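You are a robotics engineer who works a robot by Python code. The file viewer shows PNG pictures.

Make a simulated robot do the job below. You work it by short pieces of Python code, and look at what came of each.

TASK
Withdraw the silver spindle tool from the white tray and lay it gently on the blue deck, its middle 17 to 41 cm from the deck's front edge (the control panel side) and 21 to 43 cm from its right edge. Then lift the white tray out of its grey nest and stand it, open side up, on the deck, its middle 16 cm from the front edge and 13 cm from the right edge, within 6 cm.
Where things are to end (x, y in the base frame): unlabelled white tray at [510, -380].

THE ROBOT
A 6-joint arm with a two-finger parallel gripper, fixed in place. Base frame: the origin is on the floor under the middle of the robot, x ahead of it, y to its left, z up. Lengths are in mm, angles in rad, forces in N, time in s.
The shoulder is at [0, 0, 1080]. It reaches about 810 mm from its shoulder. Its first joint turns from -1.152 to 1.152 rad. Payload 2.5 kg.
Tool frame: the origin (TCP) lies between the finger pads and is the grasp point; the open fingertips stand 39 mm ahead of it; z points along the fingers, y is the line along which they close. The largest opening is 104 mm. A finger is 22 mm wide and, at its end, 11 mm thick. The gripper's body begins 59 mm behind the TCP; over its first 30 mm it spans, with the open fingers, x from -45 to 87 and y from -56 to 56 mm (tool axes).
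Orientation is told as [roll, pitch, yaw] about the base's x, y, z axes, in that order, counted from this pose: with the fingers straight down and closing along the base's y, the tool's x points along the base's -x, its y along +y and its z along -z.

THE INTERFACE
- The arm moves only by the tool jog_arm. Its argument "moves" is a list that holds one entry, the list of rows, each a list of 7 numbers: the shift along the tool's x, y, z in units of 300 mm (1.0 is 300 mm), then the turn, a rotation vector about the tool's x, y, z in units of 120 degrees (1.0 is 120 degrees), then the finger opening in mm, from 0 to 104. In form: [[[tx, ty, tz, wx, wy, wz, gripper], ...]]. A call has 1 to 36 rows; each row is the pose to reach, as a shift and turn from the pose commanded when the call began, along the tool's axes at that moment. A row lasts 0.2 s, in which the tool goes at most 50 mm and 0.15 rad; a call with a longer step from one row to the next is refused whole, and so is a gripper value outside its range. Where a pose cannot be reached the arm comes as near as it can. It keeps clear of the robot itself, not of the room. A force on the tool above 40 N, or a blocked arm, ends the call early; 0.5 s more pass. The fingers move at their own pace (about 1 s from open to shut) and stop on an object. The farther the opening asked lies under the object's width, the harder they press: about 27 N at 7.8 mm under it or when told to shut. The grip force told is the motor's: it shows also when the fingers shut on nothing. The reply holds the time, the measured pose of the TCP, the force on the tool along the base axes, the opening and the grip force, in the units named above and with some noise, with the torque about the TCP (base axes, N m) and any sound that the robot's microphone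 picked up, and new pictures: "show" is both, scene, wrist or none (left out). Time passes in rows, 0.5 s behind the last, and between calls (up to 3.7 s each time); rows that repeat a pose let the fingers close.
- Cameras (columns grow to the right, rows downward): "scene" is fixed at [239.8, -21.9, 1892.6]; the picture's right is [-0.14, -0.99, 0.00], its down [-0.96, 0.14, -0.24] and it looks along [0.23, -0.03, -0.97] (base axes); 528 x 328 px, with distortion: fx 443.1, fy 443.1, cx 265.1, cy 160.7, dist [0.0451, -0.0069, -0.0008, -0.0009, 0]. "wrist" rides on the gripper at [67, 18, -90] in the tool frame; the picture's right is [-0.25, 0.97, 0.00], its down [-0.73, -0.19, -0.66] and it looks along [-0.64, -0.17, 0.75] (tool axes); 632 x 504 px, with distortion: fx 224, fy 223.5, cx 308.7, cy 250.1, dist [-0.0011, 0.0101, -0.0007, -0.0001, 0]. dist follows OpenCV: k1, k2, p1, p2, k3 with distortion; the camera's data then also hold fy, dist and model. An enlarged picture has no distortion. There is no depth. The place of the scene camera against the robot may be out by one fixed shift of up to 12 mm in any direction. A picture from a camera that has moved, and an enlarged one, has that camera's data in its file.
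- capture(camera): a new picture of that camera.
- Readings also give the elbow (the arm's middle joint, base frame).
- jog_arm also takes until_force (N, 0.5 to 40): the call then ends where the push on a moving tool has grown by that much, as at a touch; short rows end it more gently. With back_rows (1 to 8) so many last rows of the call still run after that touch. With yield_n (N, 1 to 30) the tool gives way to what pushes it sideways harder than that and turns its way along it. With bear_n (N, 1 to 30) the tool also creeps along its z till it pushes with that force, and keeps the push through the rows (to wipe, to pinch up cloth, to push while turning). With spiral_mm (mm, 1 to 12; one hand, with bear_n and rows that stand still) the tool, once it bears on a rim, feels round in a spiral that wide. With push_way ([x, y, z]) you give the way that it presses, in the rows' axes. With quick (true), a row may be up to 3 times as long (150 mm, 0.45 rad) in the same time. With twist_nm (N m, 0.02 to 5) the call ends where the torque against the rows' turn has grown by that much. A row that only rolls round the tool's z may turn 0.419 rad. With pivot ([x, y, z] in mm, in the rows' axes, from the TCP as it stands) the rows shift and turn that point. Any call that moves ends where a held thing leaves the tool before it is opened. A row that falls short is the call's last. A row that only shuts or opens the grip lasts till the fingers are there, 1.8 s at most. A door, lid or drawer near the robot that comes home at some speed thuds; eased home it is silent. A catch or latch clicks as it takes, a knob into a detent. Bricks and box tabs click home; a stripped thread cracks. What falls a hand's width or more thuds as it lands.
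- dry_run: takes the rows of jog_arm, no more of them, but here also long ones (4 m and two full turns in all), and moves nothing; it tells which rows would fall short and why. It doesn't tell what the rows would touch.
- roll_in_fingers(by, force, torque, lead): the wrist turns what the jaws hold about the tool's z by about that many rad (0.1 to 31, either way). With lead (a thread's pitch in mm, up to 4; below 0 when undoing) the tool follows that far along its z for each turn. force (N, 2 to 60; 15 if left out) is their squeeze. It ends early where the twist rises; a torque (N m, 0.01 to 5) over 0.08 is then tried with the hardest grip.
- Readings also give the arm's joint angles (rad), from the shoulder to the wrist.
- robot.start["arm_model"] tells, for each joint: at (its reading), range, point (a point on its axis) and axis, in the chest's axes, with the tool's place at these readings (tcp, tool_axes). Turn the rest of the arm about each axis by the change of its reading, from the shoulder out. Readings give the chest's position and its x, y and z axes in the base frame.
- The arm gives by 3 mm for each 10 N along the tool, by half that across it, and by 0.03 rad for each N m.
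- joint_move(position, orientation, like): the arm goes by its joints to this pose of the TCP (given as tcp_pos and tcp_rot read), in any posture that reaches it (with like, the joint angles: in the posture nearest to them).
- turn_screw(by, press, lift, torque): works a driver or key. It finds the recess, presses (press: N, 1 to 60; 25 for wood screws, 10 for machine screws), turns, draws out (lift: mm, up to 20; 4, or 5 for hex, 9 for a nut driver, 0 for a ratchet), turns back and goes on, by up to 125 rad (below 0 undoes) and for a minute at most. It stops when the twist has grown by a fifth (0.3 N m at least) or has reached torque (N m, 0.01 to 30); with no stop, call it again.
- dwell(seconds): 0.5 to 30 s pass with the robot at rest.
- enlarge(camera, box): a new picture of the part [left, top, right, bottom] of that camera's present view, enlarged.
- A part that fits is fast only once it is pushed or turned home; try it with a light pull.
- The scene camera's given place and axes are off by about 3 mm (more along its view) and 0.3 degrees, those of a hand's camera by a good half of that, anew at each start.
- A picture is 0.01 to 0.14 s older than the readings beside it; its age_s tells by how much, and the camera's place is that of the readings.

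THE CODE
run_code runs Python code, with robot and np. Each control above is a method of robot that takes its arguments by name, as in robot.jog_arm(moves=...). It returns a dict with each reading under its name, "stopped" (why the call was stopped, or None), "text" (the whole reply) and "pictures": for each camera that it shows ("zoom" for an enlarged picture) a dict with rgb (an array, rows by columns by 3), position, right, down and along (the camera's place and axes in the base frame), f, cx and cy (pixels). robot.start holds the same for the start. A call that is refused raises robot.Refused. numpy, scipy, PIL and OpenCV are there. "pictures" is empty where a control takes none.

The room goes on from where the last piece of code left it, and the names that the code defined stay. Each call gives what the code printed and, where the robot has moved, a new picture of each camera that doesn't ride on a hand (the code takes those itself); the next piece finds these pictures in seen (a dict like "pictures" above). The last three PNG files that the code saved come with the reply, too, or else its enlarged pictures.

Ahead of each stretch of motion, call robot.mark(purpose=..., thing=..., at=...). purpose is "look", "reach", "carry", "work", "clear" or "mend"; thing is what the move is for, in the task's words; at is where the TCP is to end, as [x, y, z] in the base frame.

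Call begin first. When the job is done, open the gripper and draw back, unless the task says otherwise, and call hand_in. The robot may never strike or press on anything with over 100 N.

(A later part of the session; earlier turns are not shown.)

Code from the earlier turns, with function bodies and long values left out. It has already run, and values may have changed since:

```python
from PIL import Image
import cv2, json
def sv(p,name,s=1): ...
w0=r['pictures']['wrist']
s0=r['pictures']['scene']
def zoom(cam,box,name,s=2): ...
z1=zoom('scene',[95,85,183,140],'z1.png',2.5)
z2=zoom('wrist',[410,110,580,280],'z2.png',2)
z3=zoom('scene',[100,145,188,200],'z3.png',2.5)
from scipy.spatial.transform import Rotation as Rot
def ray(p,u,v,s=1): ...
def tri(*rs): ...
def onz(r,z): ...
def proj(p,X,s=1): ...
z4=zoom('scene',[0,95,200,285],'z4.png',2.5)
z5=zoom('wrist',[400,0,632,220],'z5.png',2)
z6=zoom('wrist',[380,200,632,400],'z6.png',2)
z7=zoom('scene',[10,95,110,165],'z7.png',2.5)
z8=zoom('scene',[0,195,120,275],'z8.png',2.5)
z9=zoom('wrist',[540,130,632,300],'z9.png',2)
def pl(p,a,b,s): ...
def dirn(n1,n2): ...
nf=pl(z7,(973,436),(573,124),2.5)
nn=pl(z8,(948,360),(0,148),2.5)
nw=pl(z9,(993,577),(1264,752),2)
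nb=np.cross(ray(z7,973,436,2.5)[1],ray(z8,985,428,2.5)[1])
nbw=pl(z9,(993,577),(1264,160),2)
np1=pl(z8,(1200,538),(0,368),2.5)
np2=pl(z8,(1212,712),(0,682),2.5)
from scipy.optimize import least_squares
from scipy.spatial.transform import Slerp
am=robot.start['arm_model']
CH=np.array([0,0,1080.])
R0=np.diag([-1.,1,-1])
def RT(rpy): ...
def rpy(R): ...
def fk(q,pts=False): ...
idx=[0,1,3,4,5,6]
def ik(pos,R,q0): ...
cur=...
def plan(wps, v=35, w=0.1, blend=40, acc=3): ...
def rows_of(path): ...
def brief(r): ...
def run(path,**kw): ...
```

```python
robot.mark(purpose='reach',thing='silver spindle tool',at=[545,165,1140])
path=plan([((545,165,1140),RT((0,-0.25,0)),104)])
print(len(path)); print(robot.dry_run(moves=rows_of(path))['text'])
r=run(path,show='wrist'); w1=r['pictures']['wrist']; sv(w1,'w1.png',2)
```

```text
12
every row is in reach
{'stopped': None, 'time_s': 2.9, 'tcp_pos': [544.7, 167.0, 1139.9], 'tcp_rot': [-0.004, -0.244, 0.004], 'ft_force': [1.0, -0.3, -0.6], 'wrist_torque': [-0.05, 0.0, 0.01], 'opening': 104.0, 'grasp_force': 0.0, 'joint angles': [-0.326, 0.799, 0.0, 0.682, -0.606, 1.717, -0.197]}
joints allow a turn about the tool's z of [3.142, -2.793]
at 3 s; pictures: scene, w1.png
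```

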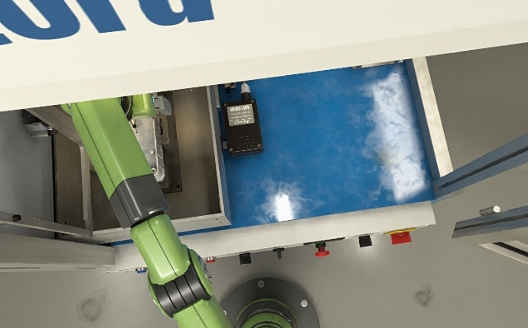

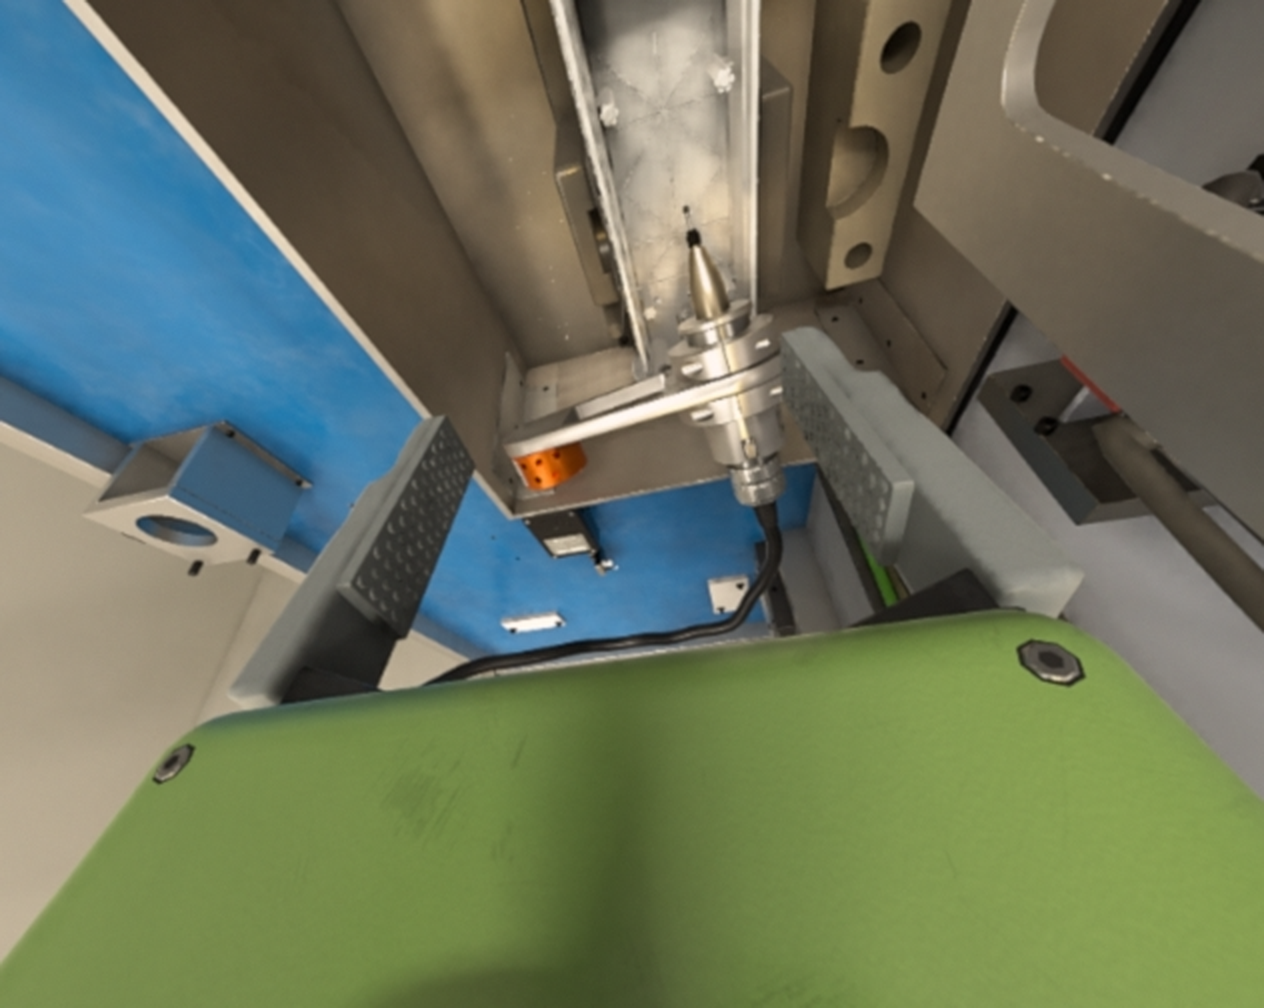

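```python
a1=zoom('wrist',[235,95,425,275],'a1.png',2)
a2=zoom('wrist',[310,140,420,260],'a2.png',2)
a3=zoom('wrist',[190,220,430,370],'a3.png',2)
s1=seen['scene']
print({k:v for k,v in w1.items() if k!='rgb'});print({k:v for k,v in a1.items() if k!='rgb'})
```

```text
{'position': array([ 458.4,  185.3, 1209.4]), 'right': array([0.2431, 0.9682, 0.0588]), 'down': array([ 0.5479, -0.1871,  0.8154]), 'along': array([ 0.8005, -0.166 , -0.5759]), 'f': 224.0, 'cx': 308.7, 'cy': 250.1, 'fy': 223.5, 'dist': array([-0.0011,  0.0101, -0.0007, -0.0001,  0.    ]), 'model': 'radial', 'age_s': 0.019}
{'position': array([ 458.4,  185.3, 1209.4]), 'right': array([0.2431, 0.9682, 0.0588]), 'down': array([ 0.5479, -0.1871,  0.8154]), 'along': array([ 0.8005, -0.166 , -0.5759]), 'f': 627.7, 'cx': 256.2, 'cy': 434.2, 'age_s': 0.019}
at 3 s; pictures: a1.png, a2.png, a3.png
```

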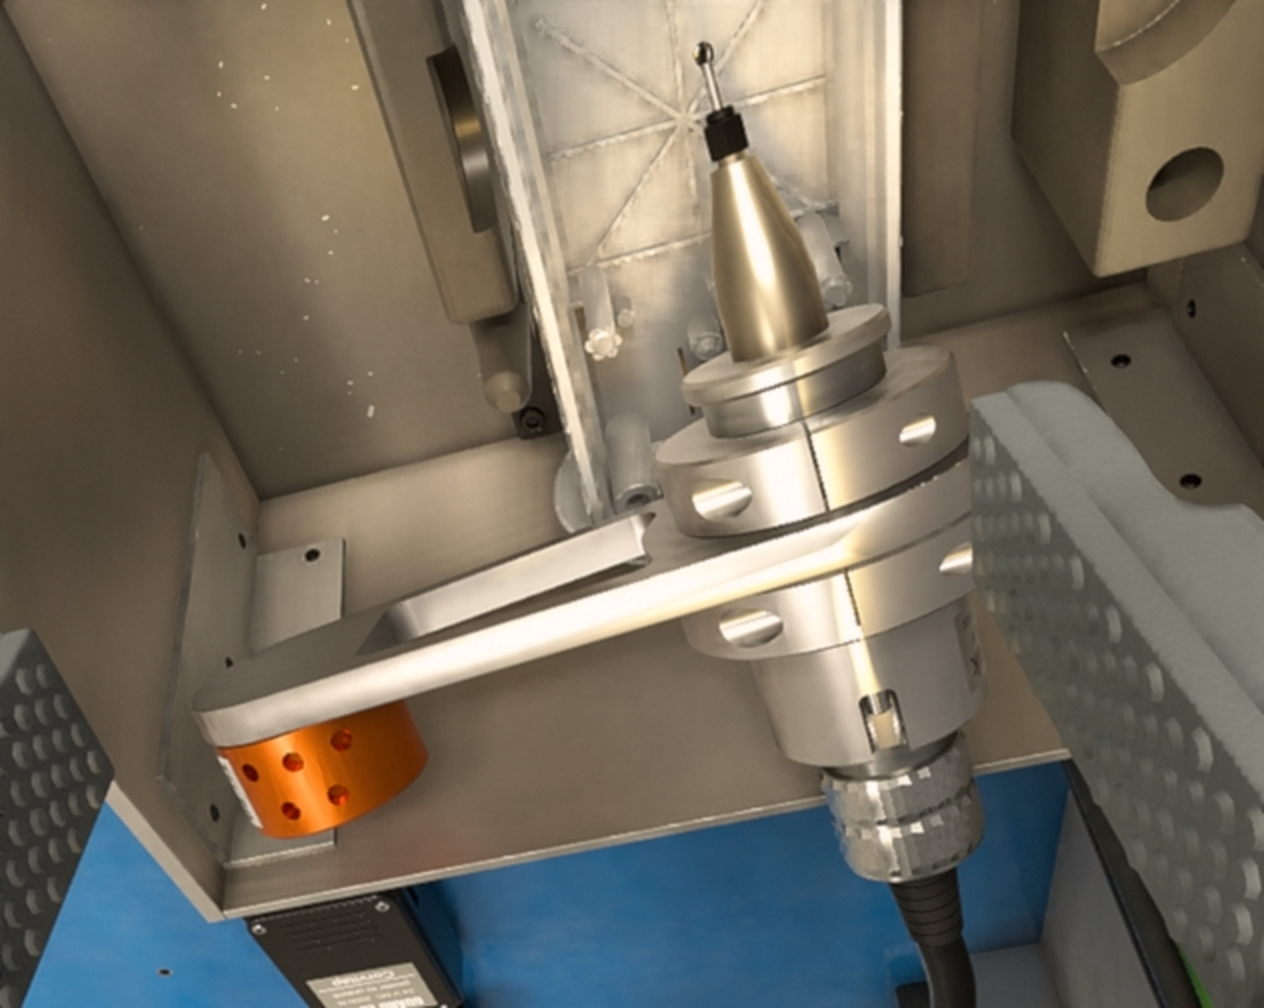

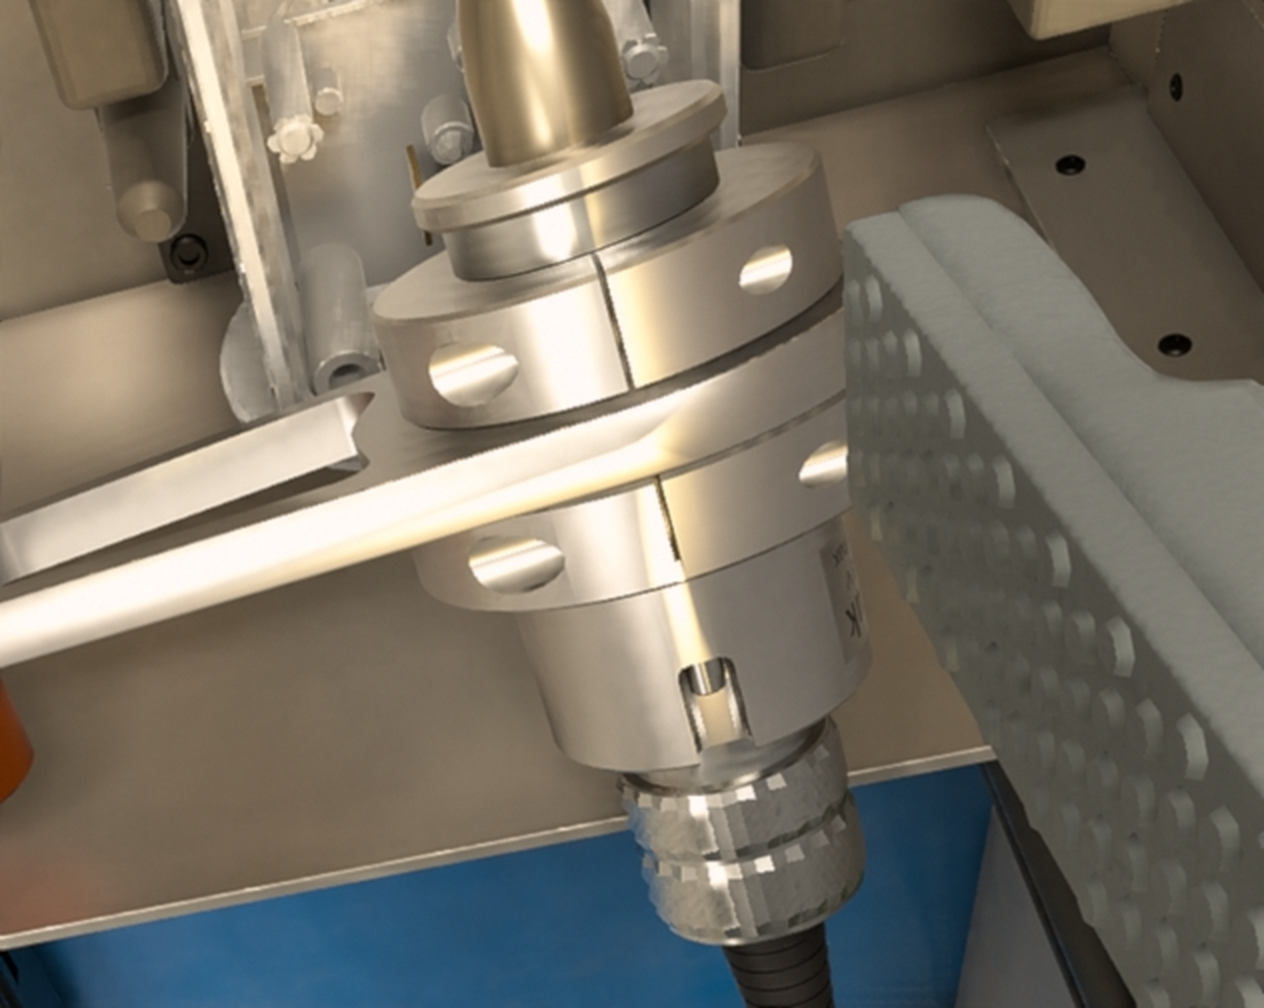

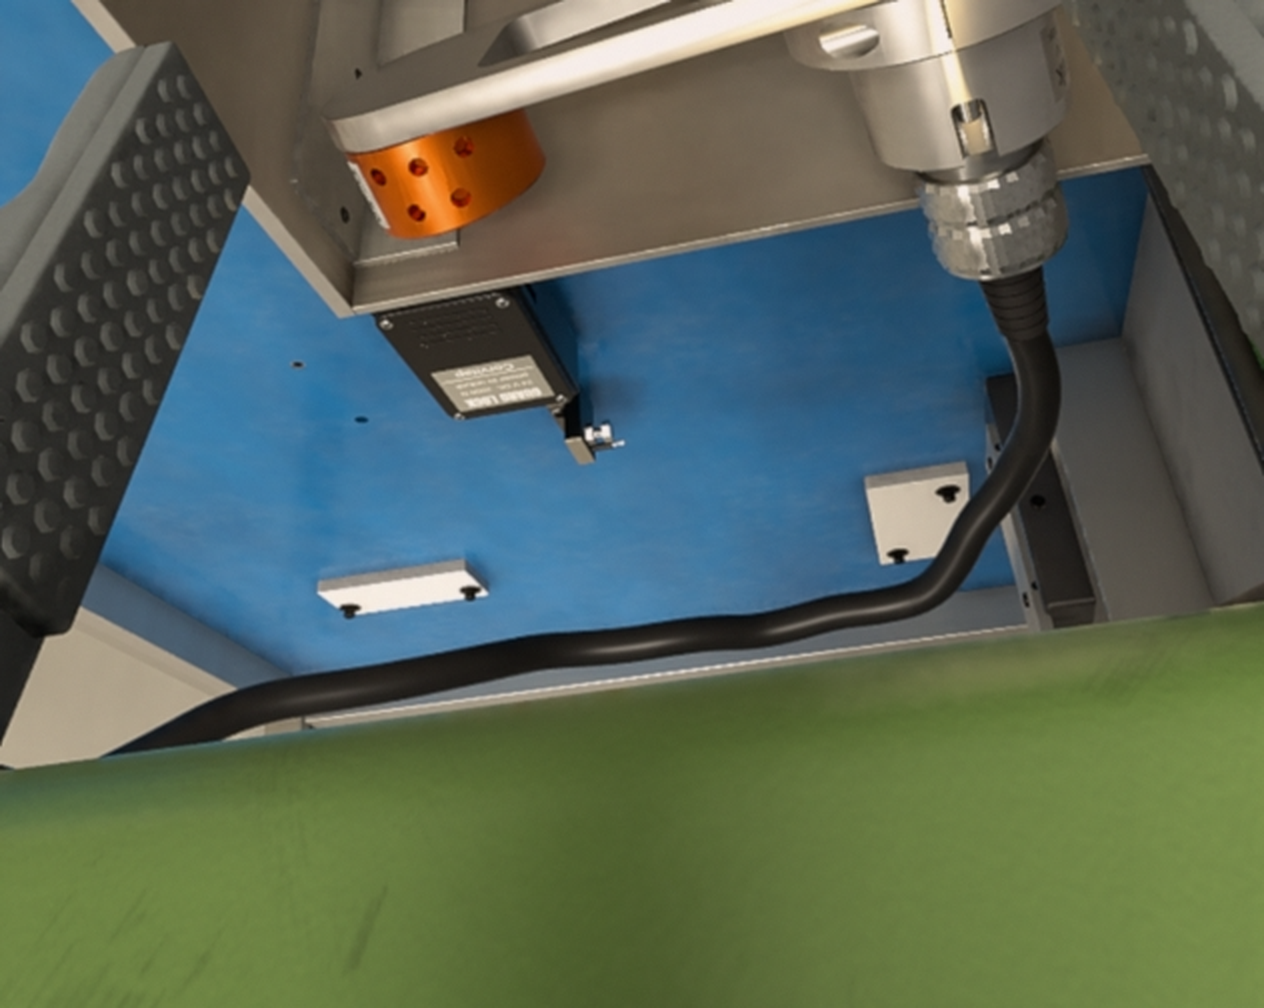

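```python
obs={
'bossL':[('s',z3,432,436,2.5),('0',z2,762,306,2)],
'bossR':[('s',z3,798,385,2.5),('0',z2,536,357,2)],
'postL':[('s',z3,414,136,2.5),('0',z2,704,465,2),('1',w1,722,76,2)],
'star1':[('s',z3,640,86,2.5),('0',z2,533,479,2),('1',w1,661,110,2)],
'ball':[('s',z1,621,701,2.5),('0',z2,569,623,2),('1',a1,703,52,2)],
'nut':[('s',z1,588,608,2.5),('0',z2,578,668,2),('1',a1,726,133,2)],
'scrR':[('s',z3,1166,612,2.5),('0',z2,249,194,2)],
'scrL':[('s',z3,435,714,2.5),('0',z2,659,88,2)],
'star2':[('s',z1,681,602,2.5),('1',a1,683,120,2)],
'postFR':[('s',z1,792,331,2.5),('1',a1,603,343,2)],
'pin':[('s',z1,962,246,2.5),('1',a1,508,400,2)],
'holefar':[('s',z7,982,196,2.5),('0',z2,812,676,2),('1',a1,1185,184,2)],
'rh1':[('s',z1,561,178,2.5),('1',a1,721,497,2)],
'rh2':[('s',z1,282,248,2.5),('1',a1,917,430,2)],
'split':[('s',z1,437,270,2.5),('1',a1,806,421,2)],
'boxFR':[('0',z6,98,553,2),('1',a1,219,922,2)],
'boxNR':[('s',z4,994,519,2.5),('0',z5,168,520,2)],
'lid':[('s',z7,973,436,2.5),('0',z9,993,577,2),('1',w1,915,206,2)],
'bs1':[('0',z9,535,650,2),('1',a1,1120,361,2)],
'bs2':[('0',z9,640,750,2),('1',a1,1190,481,2)],
'o1':[('0',z6,267,440,2),('1',a1,341,740,2)],
'o2':[('0',z6,237,451,2),('1',a1,292,762,2)],
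'o3':[('0',z6,200,457,2),('1',a1,250,772,2)],
'o4':[('0',z6,261,473,2),('1',a1,338,796,2)],
'o5':[('0',z6,226,483,2),('1',a1,290,811,2)],
}
def bundle(obs,cams):
    raw={k:[(c,ray(p,u,v,s)) for c,p,u,v,s in o] for k,o in obs.items()}
    def adj(x,c,r):
        i=cams.index(c)*6; return r[0]+x[i:i+3],Rot.from_rotvec(x[i+3:i+6]).apply(r[1])
    def f(x,pr=False):
        res=[];out={}
        for k,o in raw.items():
            rs=[adj(x,c,r) for c,r in o]
            A=sum(np.eye(3)-np.outer(d,d) for _,d in rs);b=sum((np.eye(3)-np.outer(d,d))@o_ for o_,d in rs)
            X=np.linalg.solve(A,b);out[k]=X
            e=[np.cross(X-o_,d)/np.linalg.norm(X-o_)/0.0012 for o_,d in rs]; res+=list(np.ravel(e))
            if pr: print(k,X.round(1),[round(np.linalg.norm(i),1) for i in e])
        for i,c in enumerate(cams):
            res+=list(x[6*i:6*i+3]/(7 if c=='s' else 1.8))+list(x[6*i+3:6*i+6]/0.005)
        return out if pr else np.array(res)
    s=least_squares(f,np.zeros(6*len(cams)),loss='soft_l1',x_scale=np.tile([1,1,1,.003,.003,.003],len(cams)))
    print(s.x.reshape(-1,6).round(4)); return {c:s.x[6*i:6*i+6] for i,c in enumerate(cams)},f(s.x,True)
np.set_printoptions(suppress=True,linewidth=150)
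COR,PT=bundle(obs,['s','0','1'])
def fix(p,c):
    x=COR[c];R=Rot.from_rotvec(x[3:]);q=dict(p);q['position']=p['position']+x[:3]
    for k in('right','down','along'):q[k]=R.apply(p[k])
    return q
```

```text
[[ 1.2393 -6.4645 -1.806  -0.002  -0.0002 -0.0011]
 [-0.188   0.098   0.2328  0.0009  0.0009  0.0014]
 [ 0.1063  0.2177 -0.1155 -0.0004 -0.0011 -0.0004]]
bossL [481.8 233.  945.8] [np.float64(0.2), np.float64(0.5)]
bossR [481.3 179.6 946.6] [np.float64(0.0), np.float64(0.1)]
postL [526.8 232.  945.6] [np.float64(0.4), np.float64(0.2), np.float64(1.4)]
star1 [538.6 205.7 917.1] [np.float64(0.1), np.float64(0.3), np.float64(0.4)]
ball [575.9 210.1 942.3] [np.float64(0.2), np.float64(0.2), np.float64(0.6)]
nut [589.  212.2 948.5] [np.float64(0.2), np.float64(0.1), np.float64(0.6)]
scrR [462.5 147.9 839.9] [np.float64(0.0), np.float64(0.1)]
scrL [463.2 265.8 838.2] [np.float64(0.1), np.float64(0.2)]
star2 [601.2 206.8 912.8] [np.float64(0.1), np.float64(0.4)]
postFR [631.4 179.9 941.3] [np.float64(0.1), np.float64(0.5)]
pin [643.8 154.2 935.4] [np.float64(0.1), np.float64(0.3)]
holefar [655.9 326.9 901.4] [np.float64(0.2), np.float64(0.2), np.float64(0.5)]
rh1 [636.  198.3 998.3] [np.float64(0.1), np.float64(0.5)]
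rh2 [630.9 238.3 998.6] [np.float64(0.1), np.float64(0.2)]
split [626.3 217.7 993.7] [np.float64(0.2), np.float64(0.9)]
boxFR [ 743.5   36.5 1003. ] [np.float64(0.6), np.float64(0.8)]
boxNR [ 355.    34.4 1012.6] [np.float64(0.1), np.float64(0.4)]
lid [ 557.7  283.3 1033. ] [np.float64(0.1), np.float64(0.2), np.float64(1.0)]
bs1 [732.4 333.8 864.7] [np.float64(0.2), np.float64(0.3)]
bs2 [732.2 333.8 924. ] [np.float64(0.0), np.float64(0.1)]
o1 [ 675.5  100.2 1006.3] [np.float64(0.4), np.float64(0.7)]
o2 [ 675.2   87.8 1009.8] [np.float64(0.2), np.float64(0.2)]
o3 [ 678.8   75.1 1007.1] [np.float64(0.2), np.float64(0.3)]
o4 [ 685.7   95.7 1014.3] [np.float64(0.3), np.float64(0.5)]
o5 [ 687.2   82.6 1015. ] [np.float64(0.2), np.float64(0.3)]
at 3 s; pictures: none, as the robot has not moved
```

```python
S0,S1,Z1,Z3,Z4=[fix(p,'s') for p in (s0,s1,z1,z3,z4)]
W0,Z2,Z5,Z6,Z9=[fix(p,'0') for p in (w0,z2,z5,z6,z9)]
W1,A1,A2,A3=[fix(p,'1') for p in (w1,a1,a2,a3)]
print('deck corner FR',tri(ray(S0,1294,603,3),ray(W0,254,313,2)))
print('panel corner FR',tri(ray(S0,1306,670,3),ray(W0,215,256,2)))
print('box bottom corner',tri(ray(Z4,1023,559,2.5),ray(Z5,32,415,2)))
ball=PT['ball']
# silhouette pairs
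sil={'nose':[(A2,466,90,2),(A2,622,70,2),(Z1,446,392,2.5),(Z1,588,360,2.5)],
'neck':[(A2,449,255,2),(A2,716,160,2),(Z1,352,320,2.5),(Z1,615,248,2.5)],
'ring1':[(A2,388,365,2),(A2,833,205,2),(Z1,229,258,2.5),(Z1,686,165,2.5)],
'body':[(A2,535,685,2),(A2,866,640,2)],
'conn':[(A2,648,895,2),(A2,862,850,2)]}
def axd(x): return np.array([np.cos(x[0])*np.cos(x[1]),np.cos(x[0])*np.sin(x[1]),np.sin(x[0])])
def dist_ax(x,r):
    a=axd(x);n=np.cross(a,r[1]);n/=np.linalg.norm(n)
    t=np.linalg.lstsq(np.c_[a,-r[1]],r[0]-ball,rcond=None)[0][0]
    return abs((r[0]-ball)@n),t
def f(x):
    res=[]
    for k,v in sil.items():
        d=np.array([dist_ax(x,ray(*o))[0] for o in v]);res+=list(d-d.mean())
    return res
s=least_squares(f,[0.43,0.15]);print(np.degrees(s.x),np.round(s.fun,1));AX=axd(s.x)
for k,v in sil.items(): print(k,[np.round(dist_ax(s.x,ray(*o)),1) for o in v])
E1=np.cross([0,0,1],AX);E1/=np.linalg.norm(E1);E2=np.cross(AX,E1)
SP=np.c_[AX,E1,E2]
for k in ('nut','rh1','rh2','split','o1','o2','o3','o4','o5'): print(k,(SP.T@(PT[k]-ball)).round(1))
def circ(t,r,c=(0,0)): 
    a=np.linspace(0,2*np.pi,60);return ball+AX*t+np.outer(c[0]+r*np.cos(a),E1)+np.outer(c[1]+r*np.sin(a),E2)
def draw(p,lines,name,s=2):
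    im=np.array(Image.fromarray(p['rgb']).resize((int(p['rgb'].shape[1]*s),int(p['rgb'].shape[0]*s)),Image.LANCZOS))
    for L in lines: cv2.polylines(im,[proj(p,L,s).round().astype(np.int32)],False,(255,0,0),1,cv2.LINE_AA)
    Image.fromarray(im).save(name)
```

```text
deck corner FR (array([ 346.8, -468. ,  778.2]), [1.1, 1.1])
panel corner FR (array([ 291.1, -467.4,  771.5]), [1.1, 1.1])
box bottom corner (array([354.4,  34.2, 832.7]), [0.1, 0.1])
[24.05725829  7.90292201] [ 0.1  0.1 -0.5  0.4 -0.2  0.3 -0.  -0.1 -0.4  0.6  0.1 -0.3  0.2 -0.2  0.2 -0.2]
nose [array([10.5, 45.5]), array([10.5, 50.6]), array([10. , 50.6]), array([10.8, 49.7])]
neck [array([19.4, 66.3]), array([19.9, 66.6]), array([19.5, 64.2]), array([19.5, 64.4])]
ring1 [array([32.8, 78.2]), array([33.8, 77.5]), array([33.3, 77.3]), array([32.9, 73.5])]
body [array([ 26.2, 137.5]), array([ 25.9, 146.2])]
conn [array([ 18.4, 183.9]), array([ 18.1, 185.6])]
nut [14.6  0.3  0.3]
rh1 [ 75.7 -20.   27.6]
rh2 [76.2 20.4 27.7]
split [67.5  0.6 26.3]
o1 [ 102.4 -122.6   24.4]
o2 [ 102.  -134.8   28.5]
o3 [ 102.5 -147.8   25.3]
o4 [ 114.3 -128.3   27.8]
o5 [ 114.3 -141.6   28.6]
at 3 s; pictures: none, as the robot has not moved
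```

```python
b1=zoom('scene',[210,45,470,240],'b1.png',2.5)
b2=zoom('wrist',[0,170,200,320],'b2.png',2)
im=Image.fromarray(w0['rgb']).crop((190,230,390,350)).resize((1400,840),Image.LANCZOS); im.save('c0.png')
```

```text
at 3 s; pictures: b1.png, b2.png, c0.png
```

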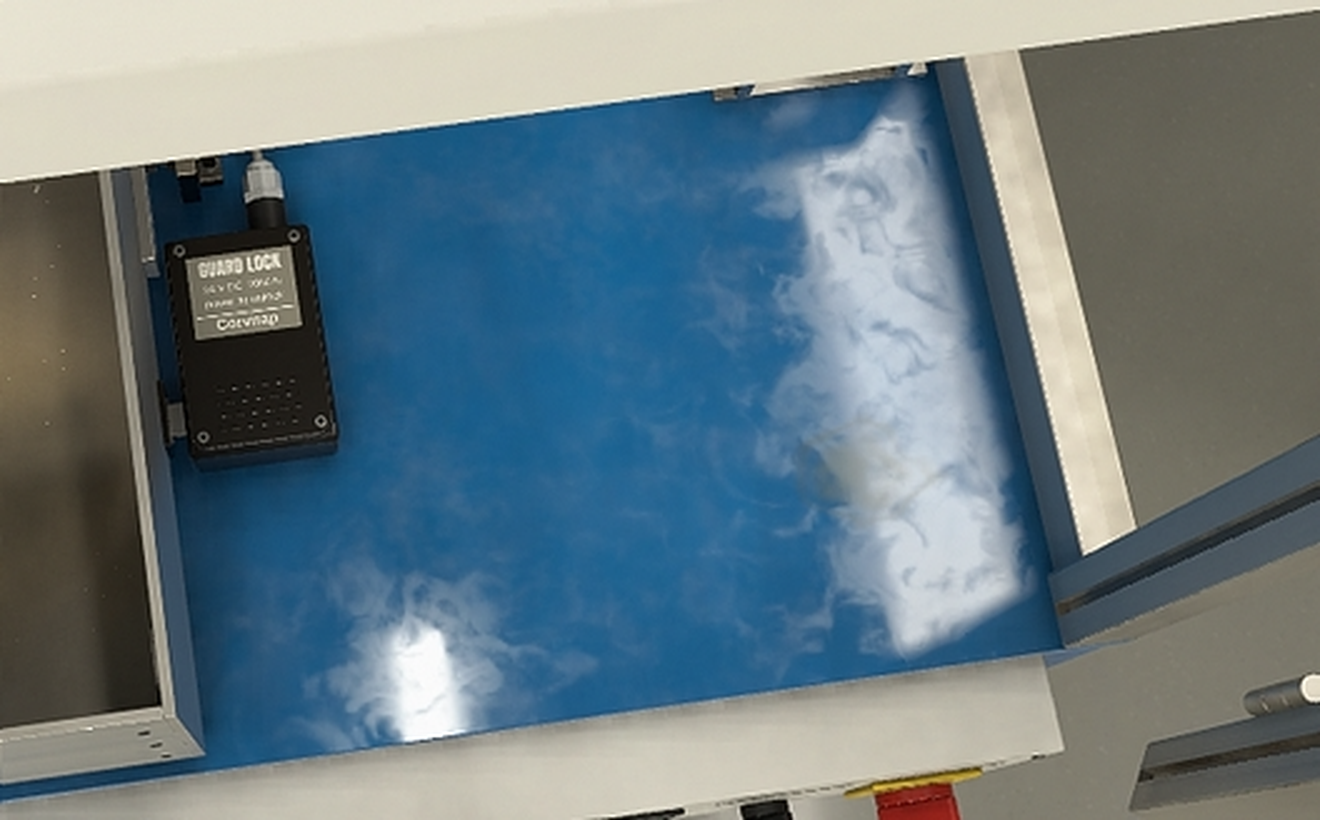

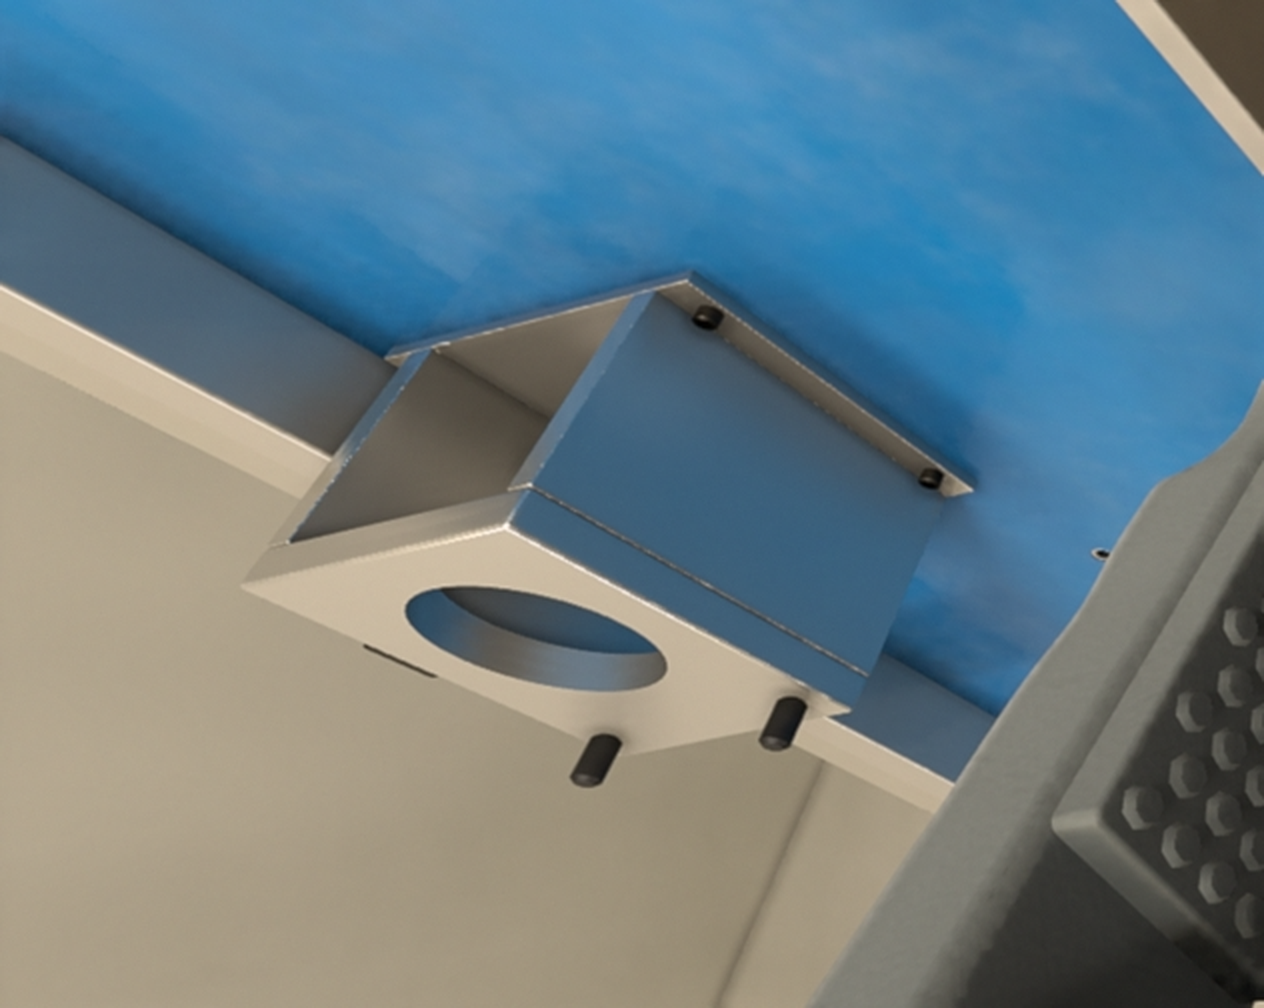

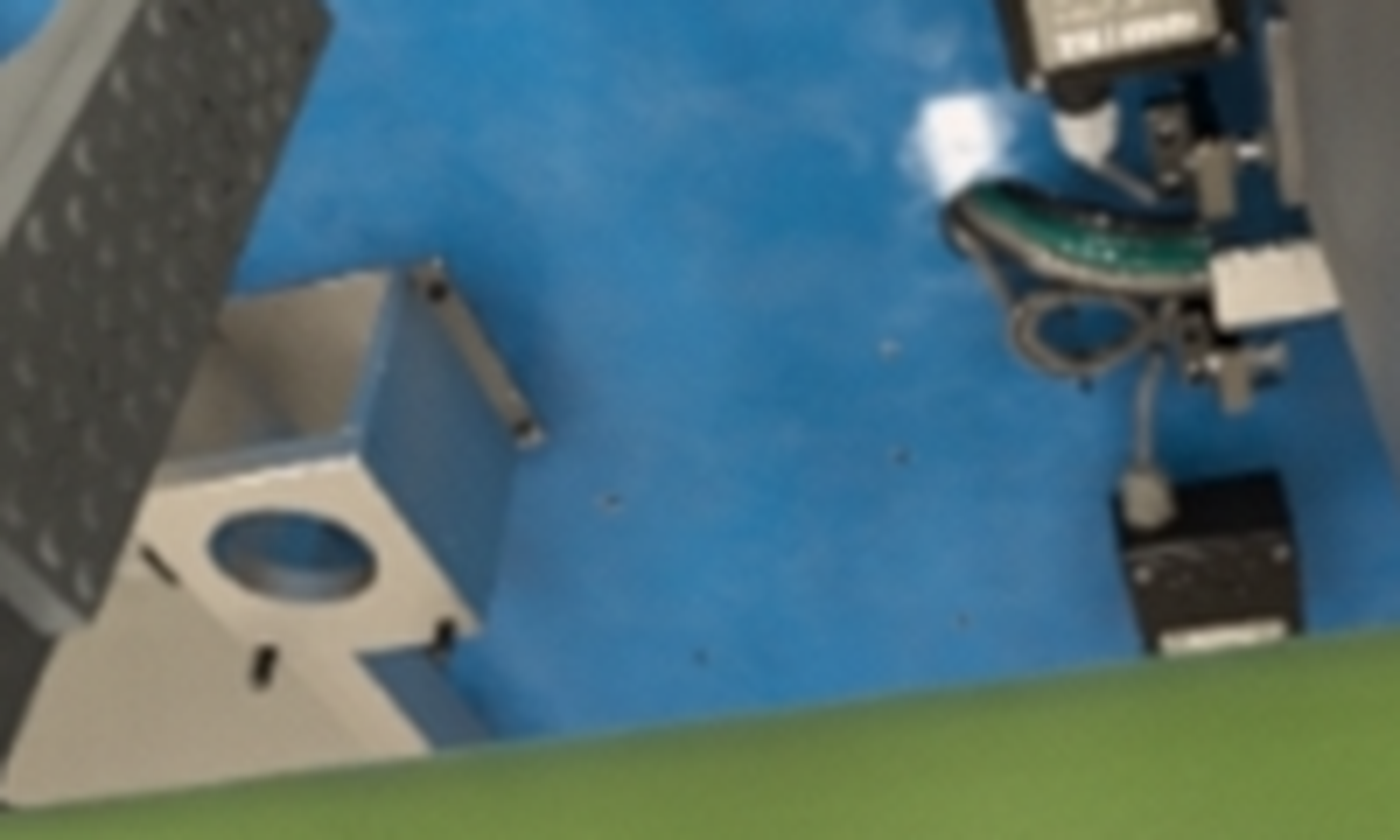

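```python
B1=fix(b1,'s');B2=fix(b2,'1')
def c0(u,v): return ray(W0,u+190*7,v+230*7,7)
print('stand near-left base',tri(ray(B1,714,101,2.5),ray(B2,692,272,2),c0(435,257)), tri(ray(B1,714,101,2.5),ray(B2,692,272,2)))
print('stand screw1',tri(ray(B2,708,319,2),c0(435,290)))
print('stand screw2',tri(ray(B2,930,479,2),c0(525,430)))
print('stand top corner',tri(ray(B2,507,528,2),c0(355,458)))
print('deck hole',tri(ray(B2,1101,553,2),c0(611,500)))
print('lock screw FR',tri(ray(B1,294,236,2.5),c0(1037,82)),'FL',tri(ray(B1,179,250,2.5),c0(1227,42)))
for z in (810,820,830):
    print(z,'front',onz(ray(B1,400,742,2.5),z),onz(ray(W0,500,243,2),z),'corner',onz(ray(B1,1062,648,2.5),z),'right',onz(ray(B1,985,310,2.5),z),onz(ray(B2,200,250,2),z),'lock',onz(ray(B1,336,452,2.5),z),'cables',onz(c0(940,215),z+20))
print('rail top outer',onz(ray(B1,1080,300,2.5),870),onz(ray(B2,150,425,2),870))
cab=[(1012,285),(1028,340),(1038,400),(1020,460),(975,525),(930,590),(860,607),(760,630),(650,638),(540,653),(420,678),(280,697),(200,725),(120,757)]
for c in cab:
    o,d=ray(A3,*c,2); print(c,[ (o+d*(x-o[0])/d[0]).round() for x in (780,830,880,950)])
```

```text
stand near-left base (array([ 720.3, -335.5,  796.6]), [0.6, 0.5, 0.4]) (array([ 720.3, -335.8,  796.6]), [0.5, 0.5])
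stand screw1 (array([ 734.2, -339.8,  804.7]), [1.4, 1.4])
stand screw2 (array([ 831.4, -335.5,  809.1]), [0.8, 0.8])
stand top corner (array([ 719.1, -345.6,  907.7]), [1.2, 1.2])
deck hole (array([ 908.1, -320.5,  799.3]), [1.1, 1.1])
lock screw FR (array([649.3, -57.4, 845.4]), [0.9, 0.9]) FL (array([651.6,  11.5, 841.7]), [1.0, 1.0])
810 front [347.4 -76.6 810. ] [ 348.3 -168.3  810. ] corner [ 345.2 -466.6  810. ] right [ 554.6 -468.9  810. ] [ 658.3 -457.4  810. ] lock [523.5 -65.1 810. ] cables [ 720.4 -107.   830. ]
820 front [346.5 -76.2 820. ] [ 346.9 -165.6  820. ] corner [ 344.3 -462.5  820. ] right [ 551.7 -464.9  820. ] [ 653.3 -441.3  820. ] lock [520.9 -64.8 820. ] cables [ 710.9 -105.5  840. ]
830 front [345.5 -75.7 830. ] [ 345.6 -162.8  830. ] corner [ 343.3 -458.5  830. ] right [ 548.8 -460.8  830. ] [ 648.3 -425.2  830. ] lock [518.3 -64.4 830. ] cables [ 701.4 -104.   850. ]
rail top outer [ 535.2 -500.   870. ] [ 677.8 -459.6  870. ]
(1012, 285) [array([ 780.,  239., 1013.]), array([830., 247., 982.]), array([880., 256., 952.]), array([950., 267., 909.])]
(1028, 340) [array([ 780.,  239., 1033.]), array([ 830.,  247., 1005.]), array([880., 255., 978.]), array([950., 267., 939.])]
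(1038, 400) [array([ 780.,  237., 1052.]), array([ 830.,  245., 1028.]), array([ 880.,  253., 1004.]), array([950., 264., 969.])]
(1020, 460) [array([ 780.,  227., 1070.]), array([ 830.,  234., 1048.]), array([ 880.,  240., 1026.]), array([950., 250., 996.])]
(975, 525) [array([ 780.,  211., 1086.]), array([ 830.,  215., 1067.]), array([ 880.,  219., 1048.]), array([ 950.,  225., 1021.])]
(930, 590) [array([ 780.,  196., 1102.]), array([ 830.,  197., 1086.]), array([ 880.,  199., 1069.]), array([ 950.,  201., 1046.])]
(860, 607) [array([ 780.,  177., 1104.]), array([ 830.,  175., 1088.]), array([ 880.,  174., 1072.]), array([ 950.,  172., 1049.])]
(760, 630) [array([ 780.,  149., 1107.]), array([ 830.,  143., 1091.]), array([ 880.,  137., 1075.]), array([ 950.,  130., 1053.])]
(650, 638) [array([ 780.,  118., 1105.]), array([ 830.,  108., 1089.]), array([ 880.,   97., 1072.]), array([ 950.,   82., 1050.])]
(540, 653) [array([ 780.,   86., 1105.]), array([ 830.,   71., 1089.]), array([ 880.,   55., 1072.]), array([ 950.,   33., 1050.])]
(420, 678) [array([ 780.,   50., 1107.]), array([ 830.,   29., 1091.]), array([ 880.,    8., 1076.]), array([ 950.,  -22., 1053.])]
(280, 697) [array([ 780.,    6., 1107.]), array([ 830.,  -22., 1091.]), array([ 880.,  -49., 1075.]), array([ 950.,  -88., 1053.])]
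(200, 725) [array([ 780.,  -19., 1112.]), array([ 830.,  -50., 1097.]), array([ 880.,  -82., 1082.]), array([ 950., -127., 1061.])]
(120, 757) [array([ 780.,  -44., 1118.]), array([ 830.,  -79., 1104.]), array([ 880., -115., 1090.]), array([ 950., -165., 1070.])]
at 3 s; pictures: none, as the robot has not moved
```

```python
d1=zoom('wrist',[310,245,415,330],'d1.png',2)
d2=zoom('wrist',[200,290,320,360],'d2.png',2)
d3=zoom('wrist',[255,0,425,135],'d3.png',2)
```

```text
at 3 s; pictures: d1.png, d2.png, d3.png
```

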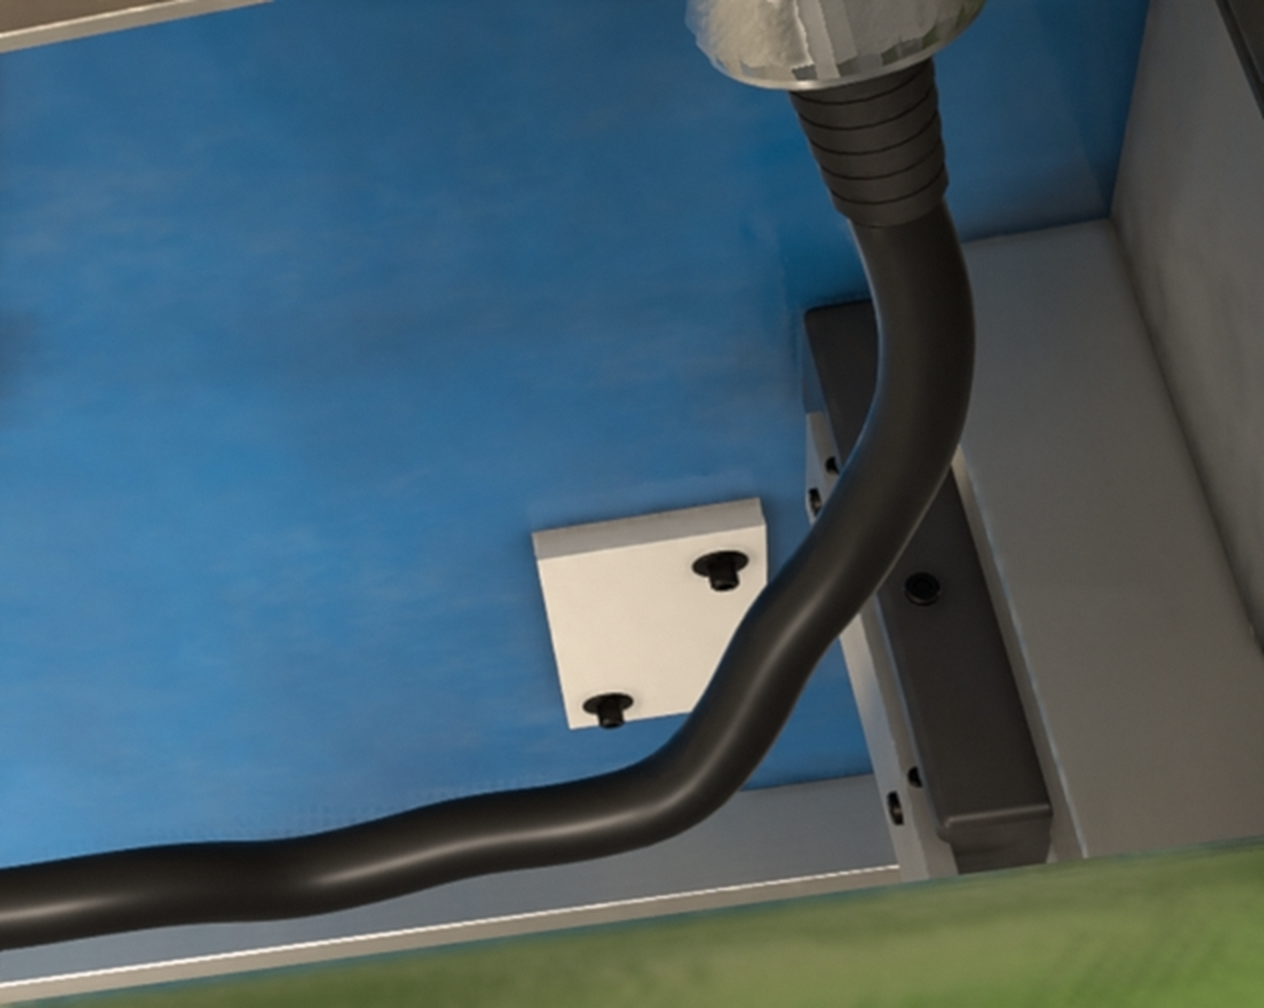

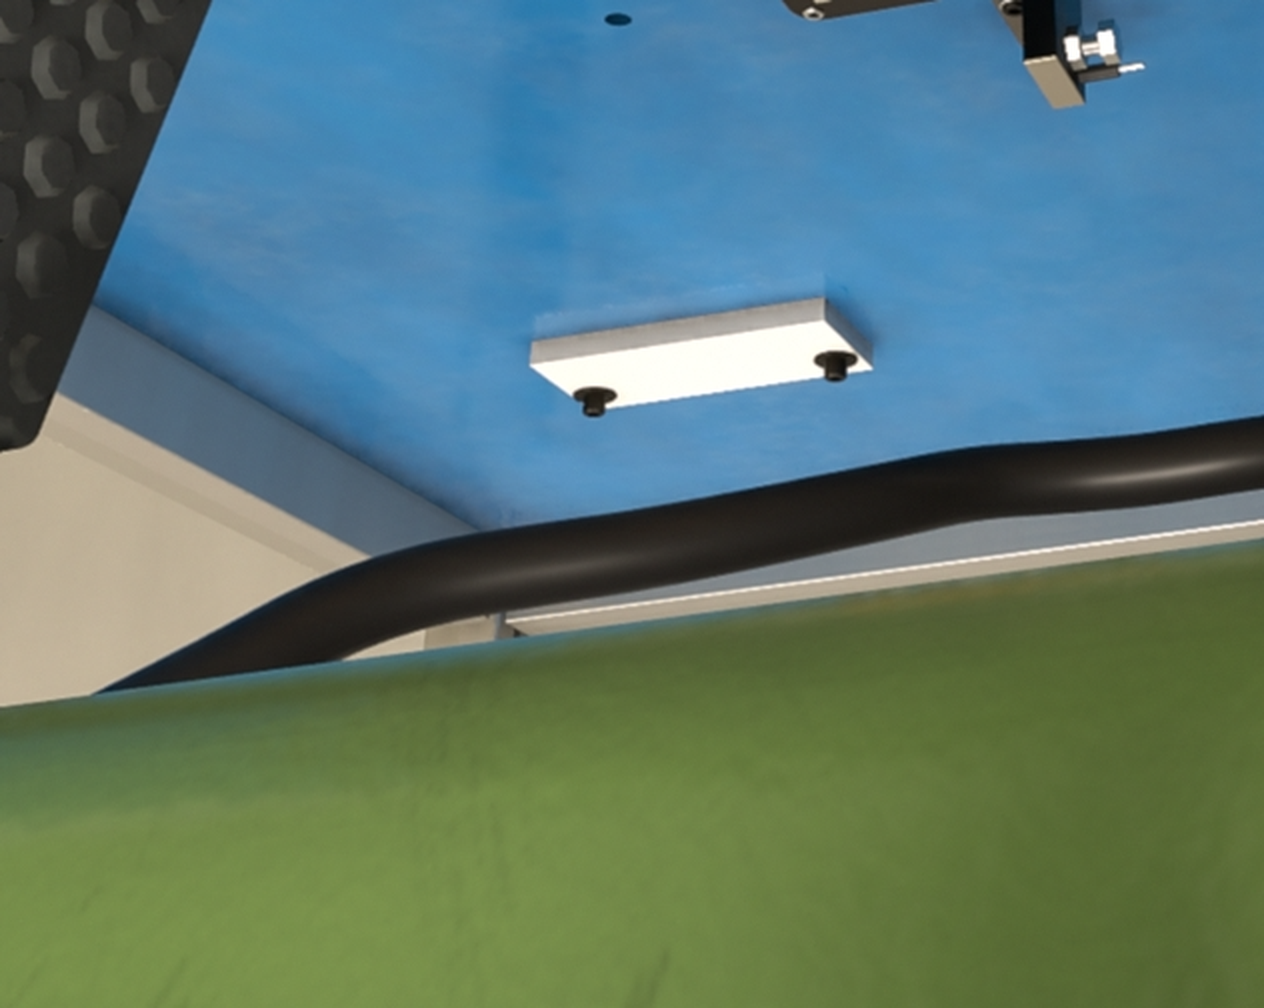

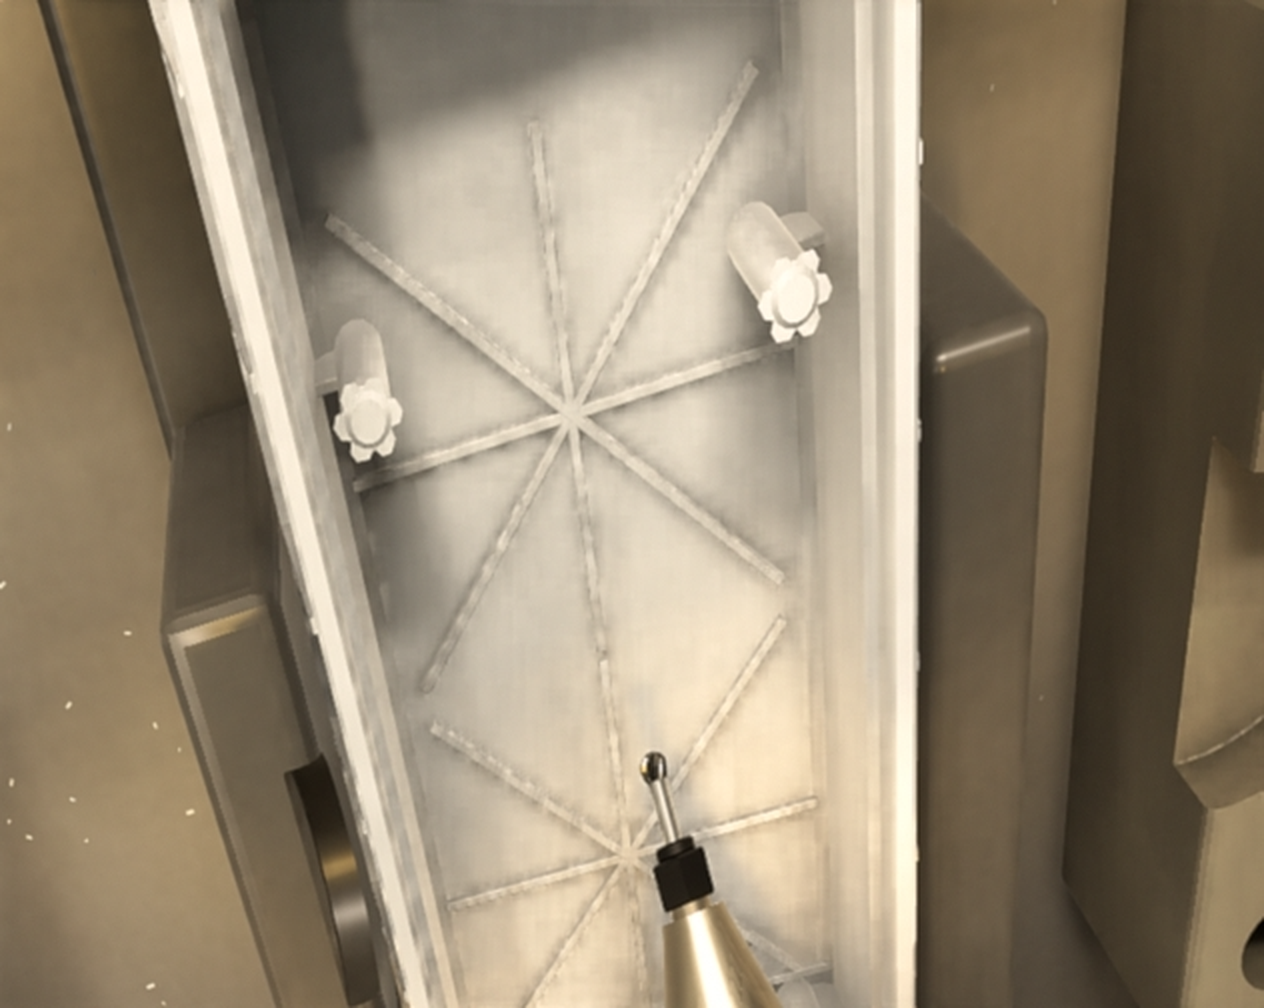

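```python
D1,D2,D3=[fix(p,'1') for p in (d1,d2,d3)]
prs=[(D1,(852,226),(946,205)),(D1,(879,340),(975,345)),(D1,(840,478),(925,520)),(D1,(760,595),(838,640)),(D1,(690,718),(755,770)),(D1,(560,786),(570,862)),(D1,(400,814),(420,890)),(D1,(200,843),(205,921)),(D1,(10,866),(20,945)),(D2,(1100,438),(1103,511)),(D2,(850,472),(865,545)),(D2,(650,506),(665,587)),(D2,(470,535),(490,615)),(D2,(300,587),(340,660))]
dia=None
for p,a,b in prs:
    r1=ray(p,*a,2);r2=ray(p,*b,2);ang=np.arccos(r1[1]@r2[1]);m=(r1[1]+r2[1]);m/=np.linalg.norm(m)
    if dia is None:
        t=np.linalg.lstsq(np.c_[AX,-m],r1[0]-ball,rcond=None)[0];dia=t[1]*ang;print('t',t,'dia',dia)
    X=r1[0]+m*dia/ang;print(X.round(),(SP.T@(X-ball)).round())
L=[circ(55,24),circ(59,24),circ(68,33),circ(84,33),circ(87,35),circ(97,35),circ(114,33),circ(152,26),circ(160,18),circ(190,18),circ(97,25,(-135,4)),circ(121,25,(-135,4)),np.array([ball,ball+AX*230])]
draw(A1,L,'o1.png');draw(Z1,L,'o2.png',2.5)
print('guide R near top',tri(ray(D3,168,636,2),ray(Z4,755,207,2.5)),'guide L near top',tri(ray(D3,1040,315,2),ray(Z3,212,98,2.5)))
print('guide R far',tri(ray(A1,452,320,2),ray(Z1,1058,366,2.5)))
```

```text
t [222.36309622 367.85706757] dia 12.046639789441995
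[ 777.  238. 1033.] [222.   0.   0.]
[ 791.  240. 1045.] [240.  -0.   5.]
[ 808.  231. 1058.] [260. -11.  11.]
[ 832.  219. 1064.] [282. -27.   7.]
[ 872.  206. 1067.] [318. -44.  -6.]
[ 899.  180. 1067.] [339. -74. -15.]
[ 887.  155. 1072.] [327. -97.  -4.]
[ 882.  122. 1073.] [ 319. -130.    1.]
[ 869.   93. 1077.] [ 306. -156.   11.]
[ 856.   86. 1081.] [ 294. -162.   21.]
[ 839.   47. 1087.] [ 277. -198.   35.]
[ 798.   30. 1102.] [ 244. -209.   66.]
[ 791.    4. 1105.] [ 235. -233.   73.]
[ 779.  -14. 1112.] [ 225. -250.   86.]
guide R near top (array([548.9, 144.9, 918.9]), [0.6, 0.6]) guide L near top (array([543.1, 267.1, 927. ]), [0.1, 0.1])
guide R far (array([629. , 144.5, 919. ]), [0.3, 0.3])
at 3 s; pictures: o1.png, o2.png
```

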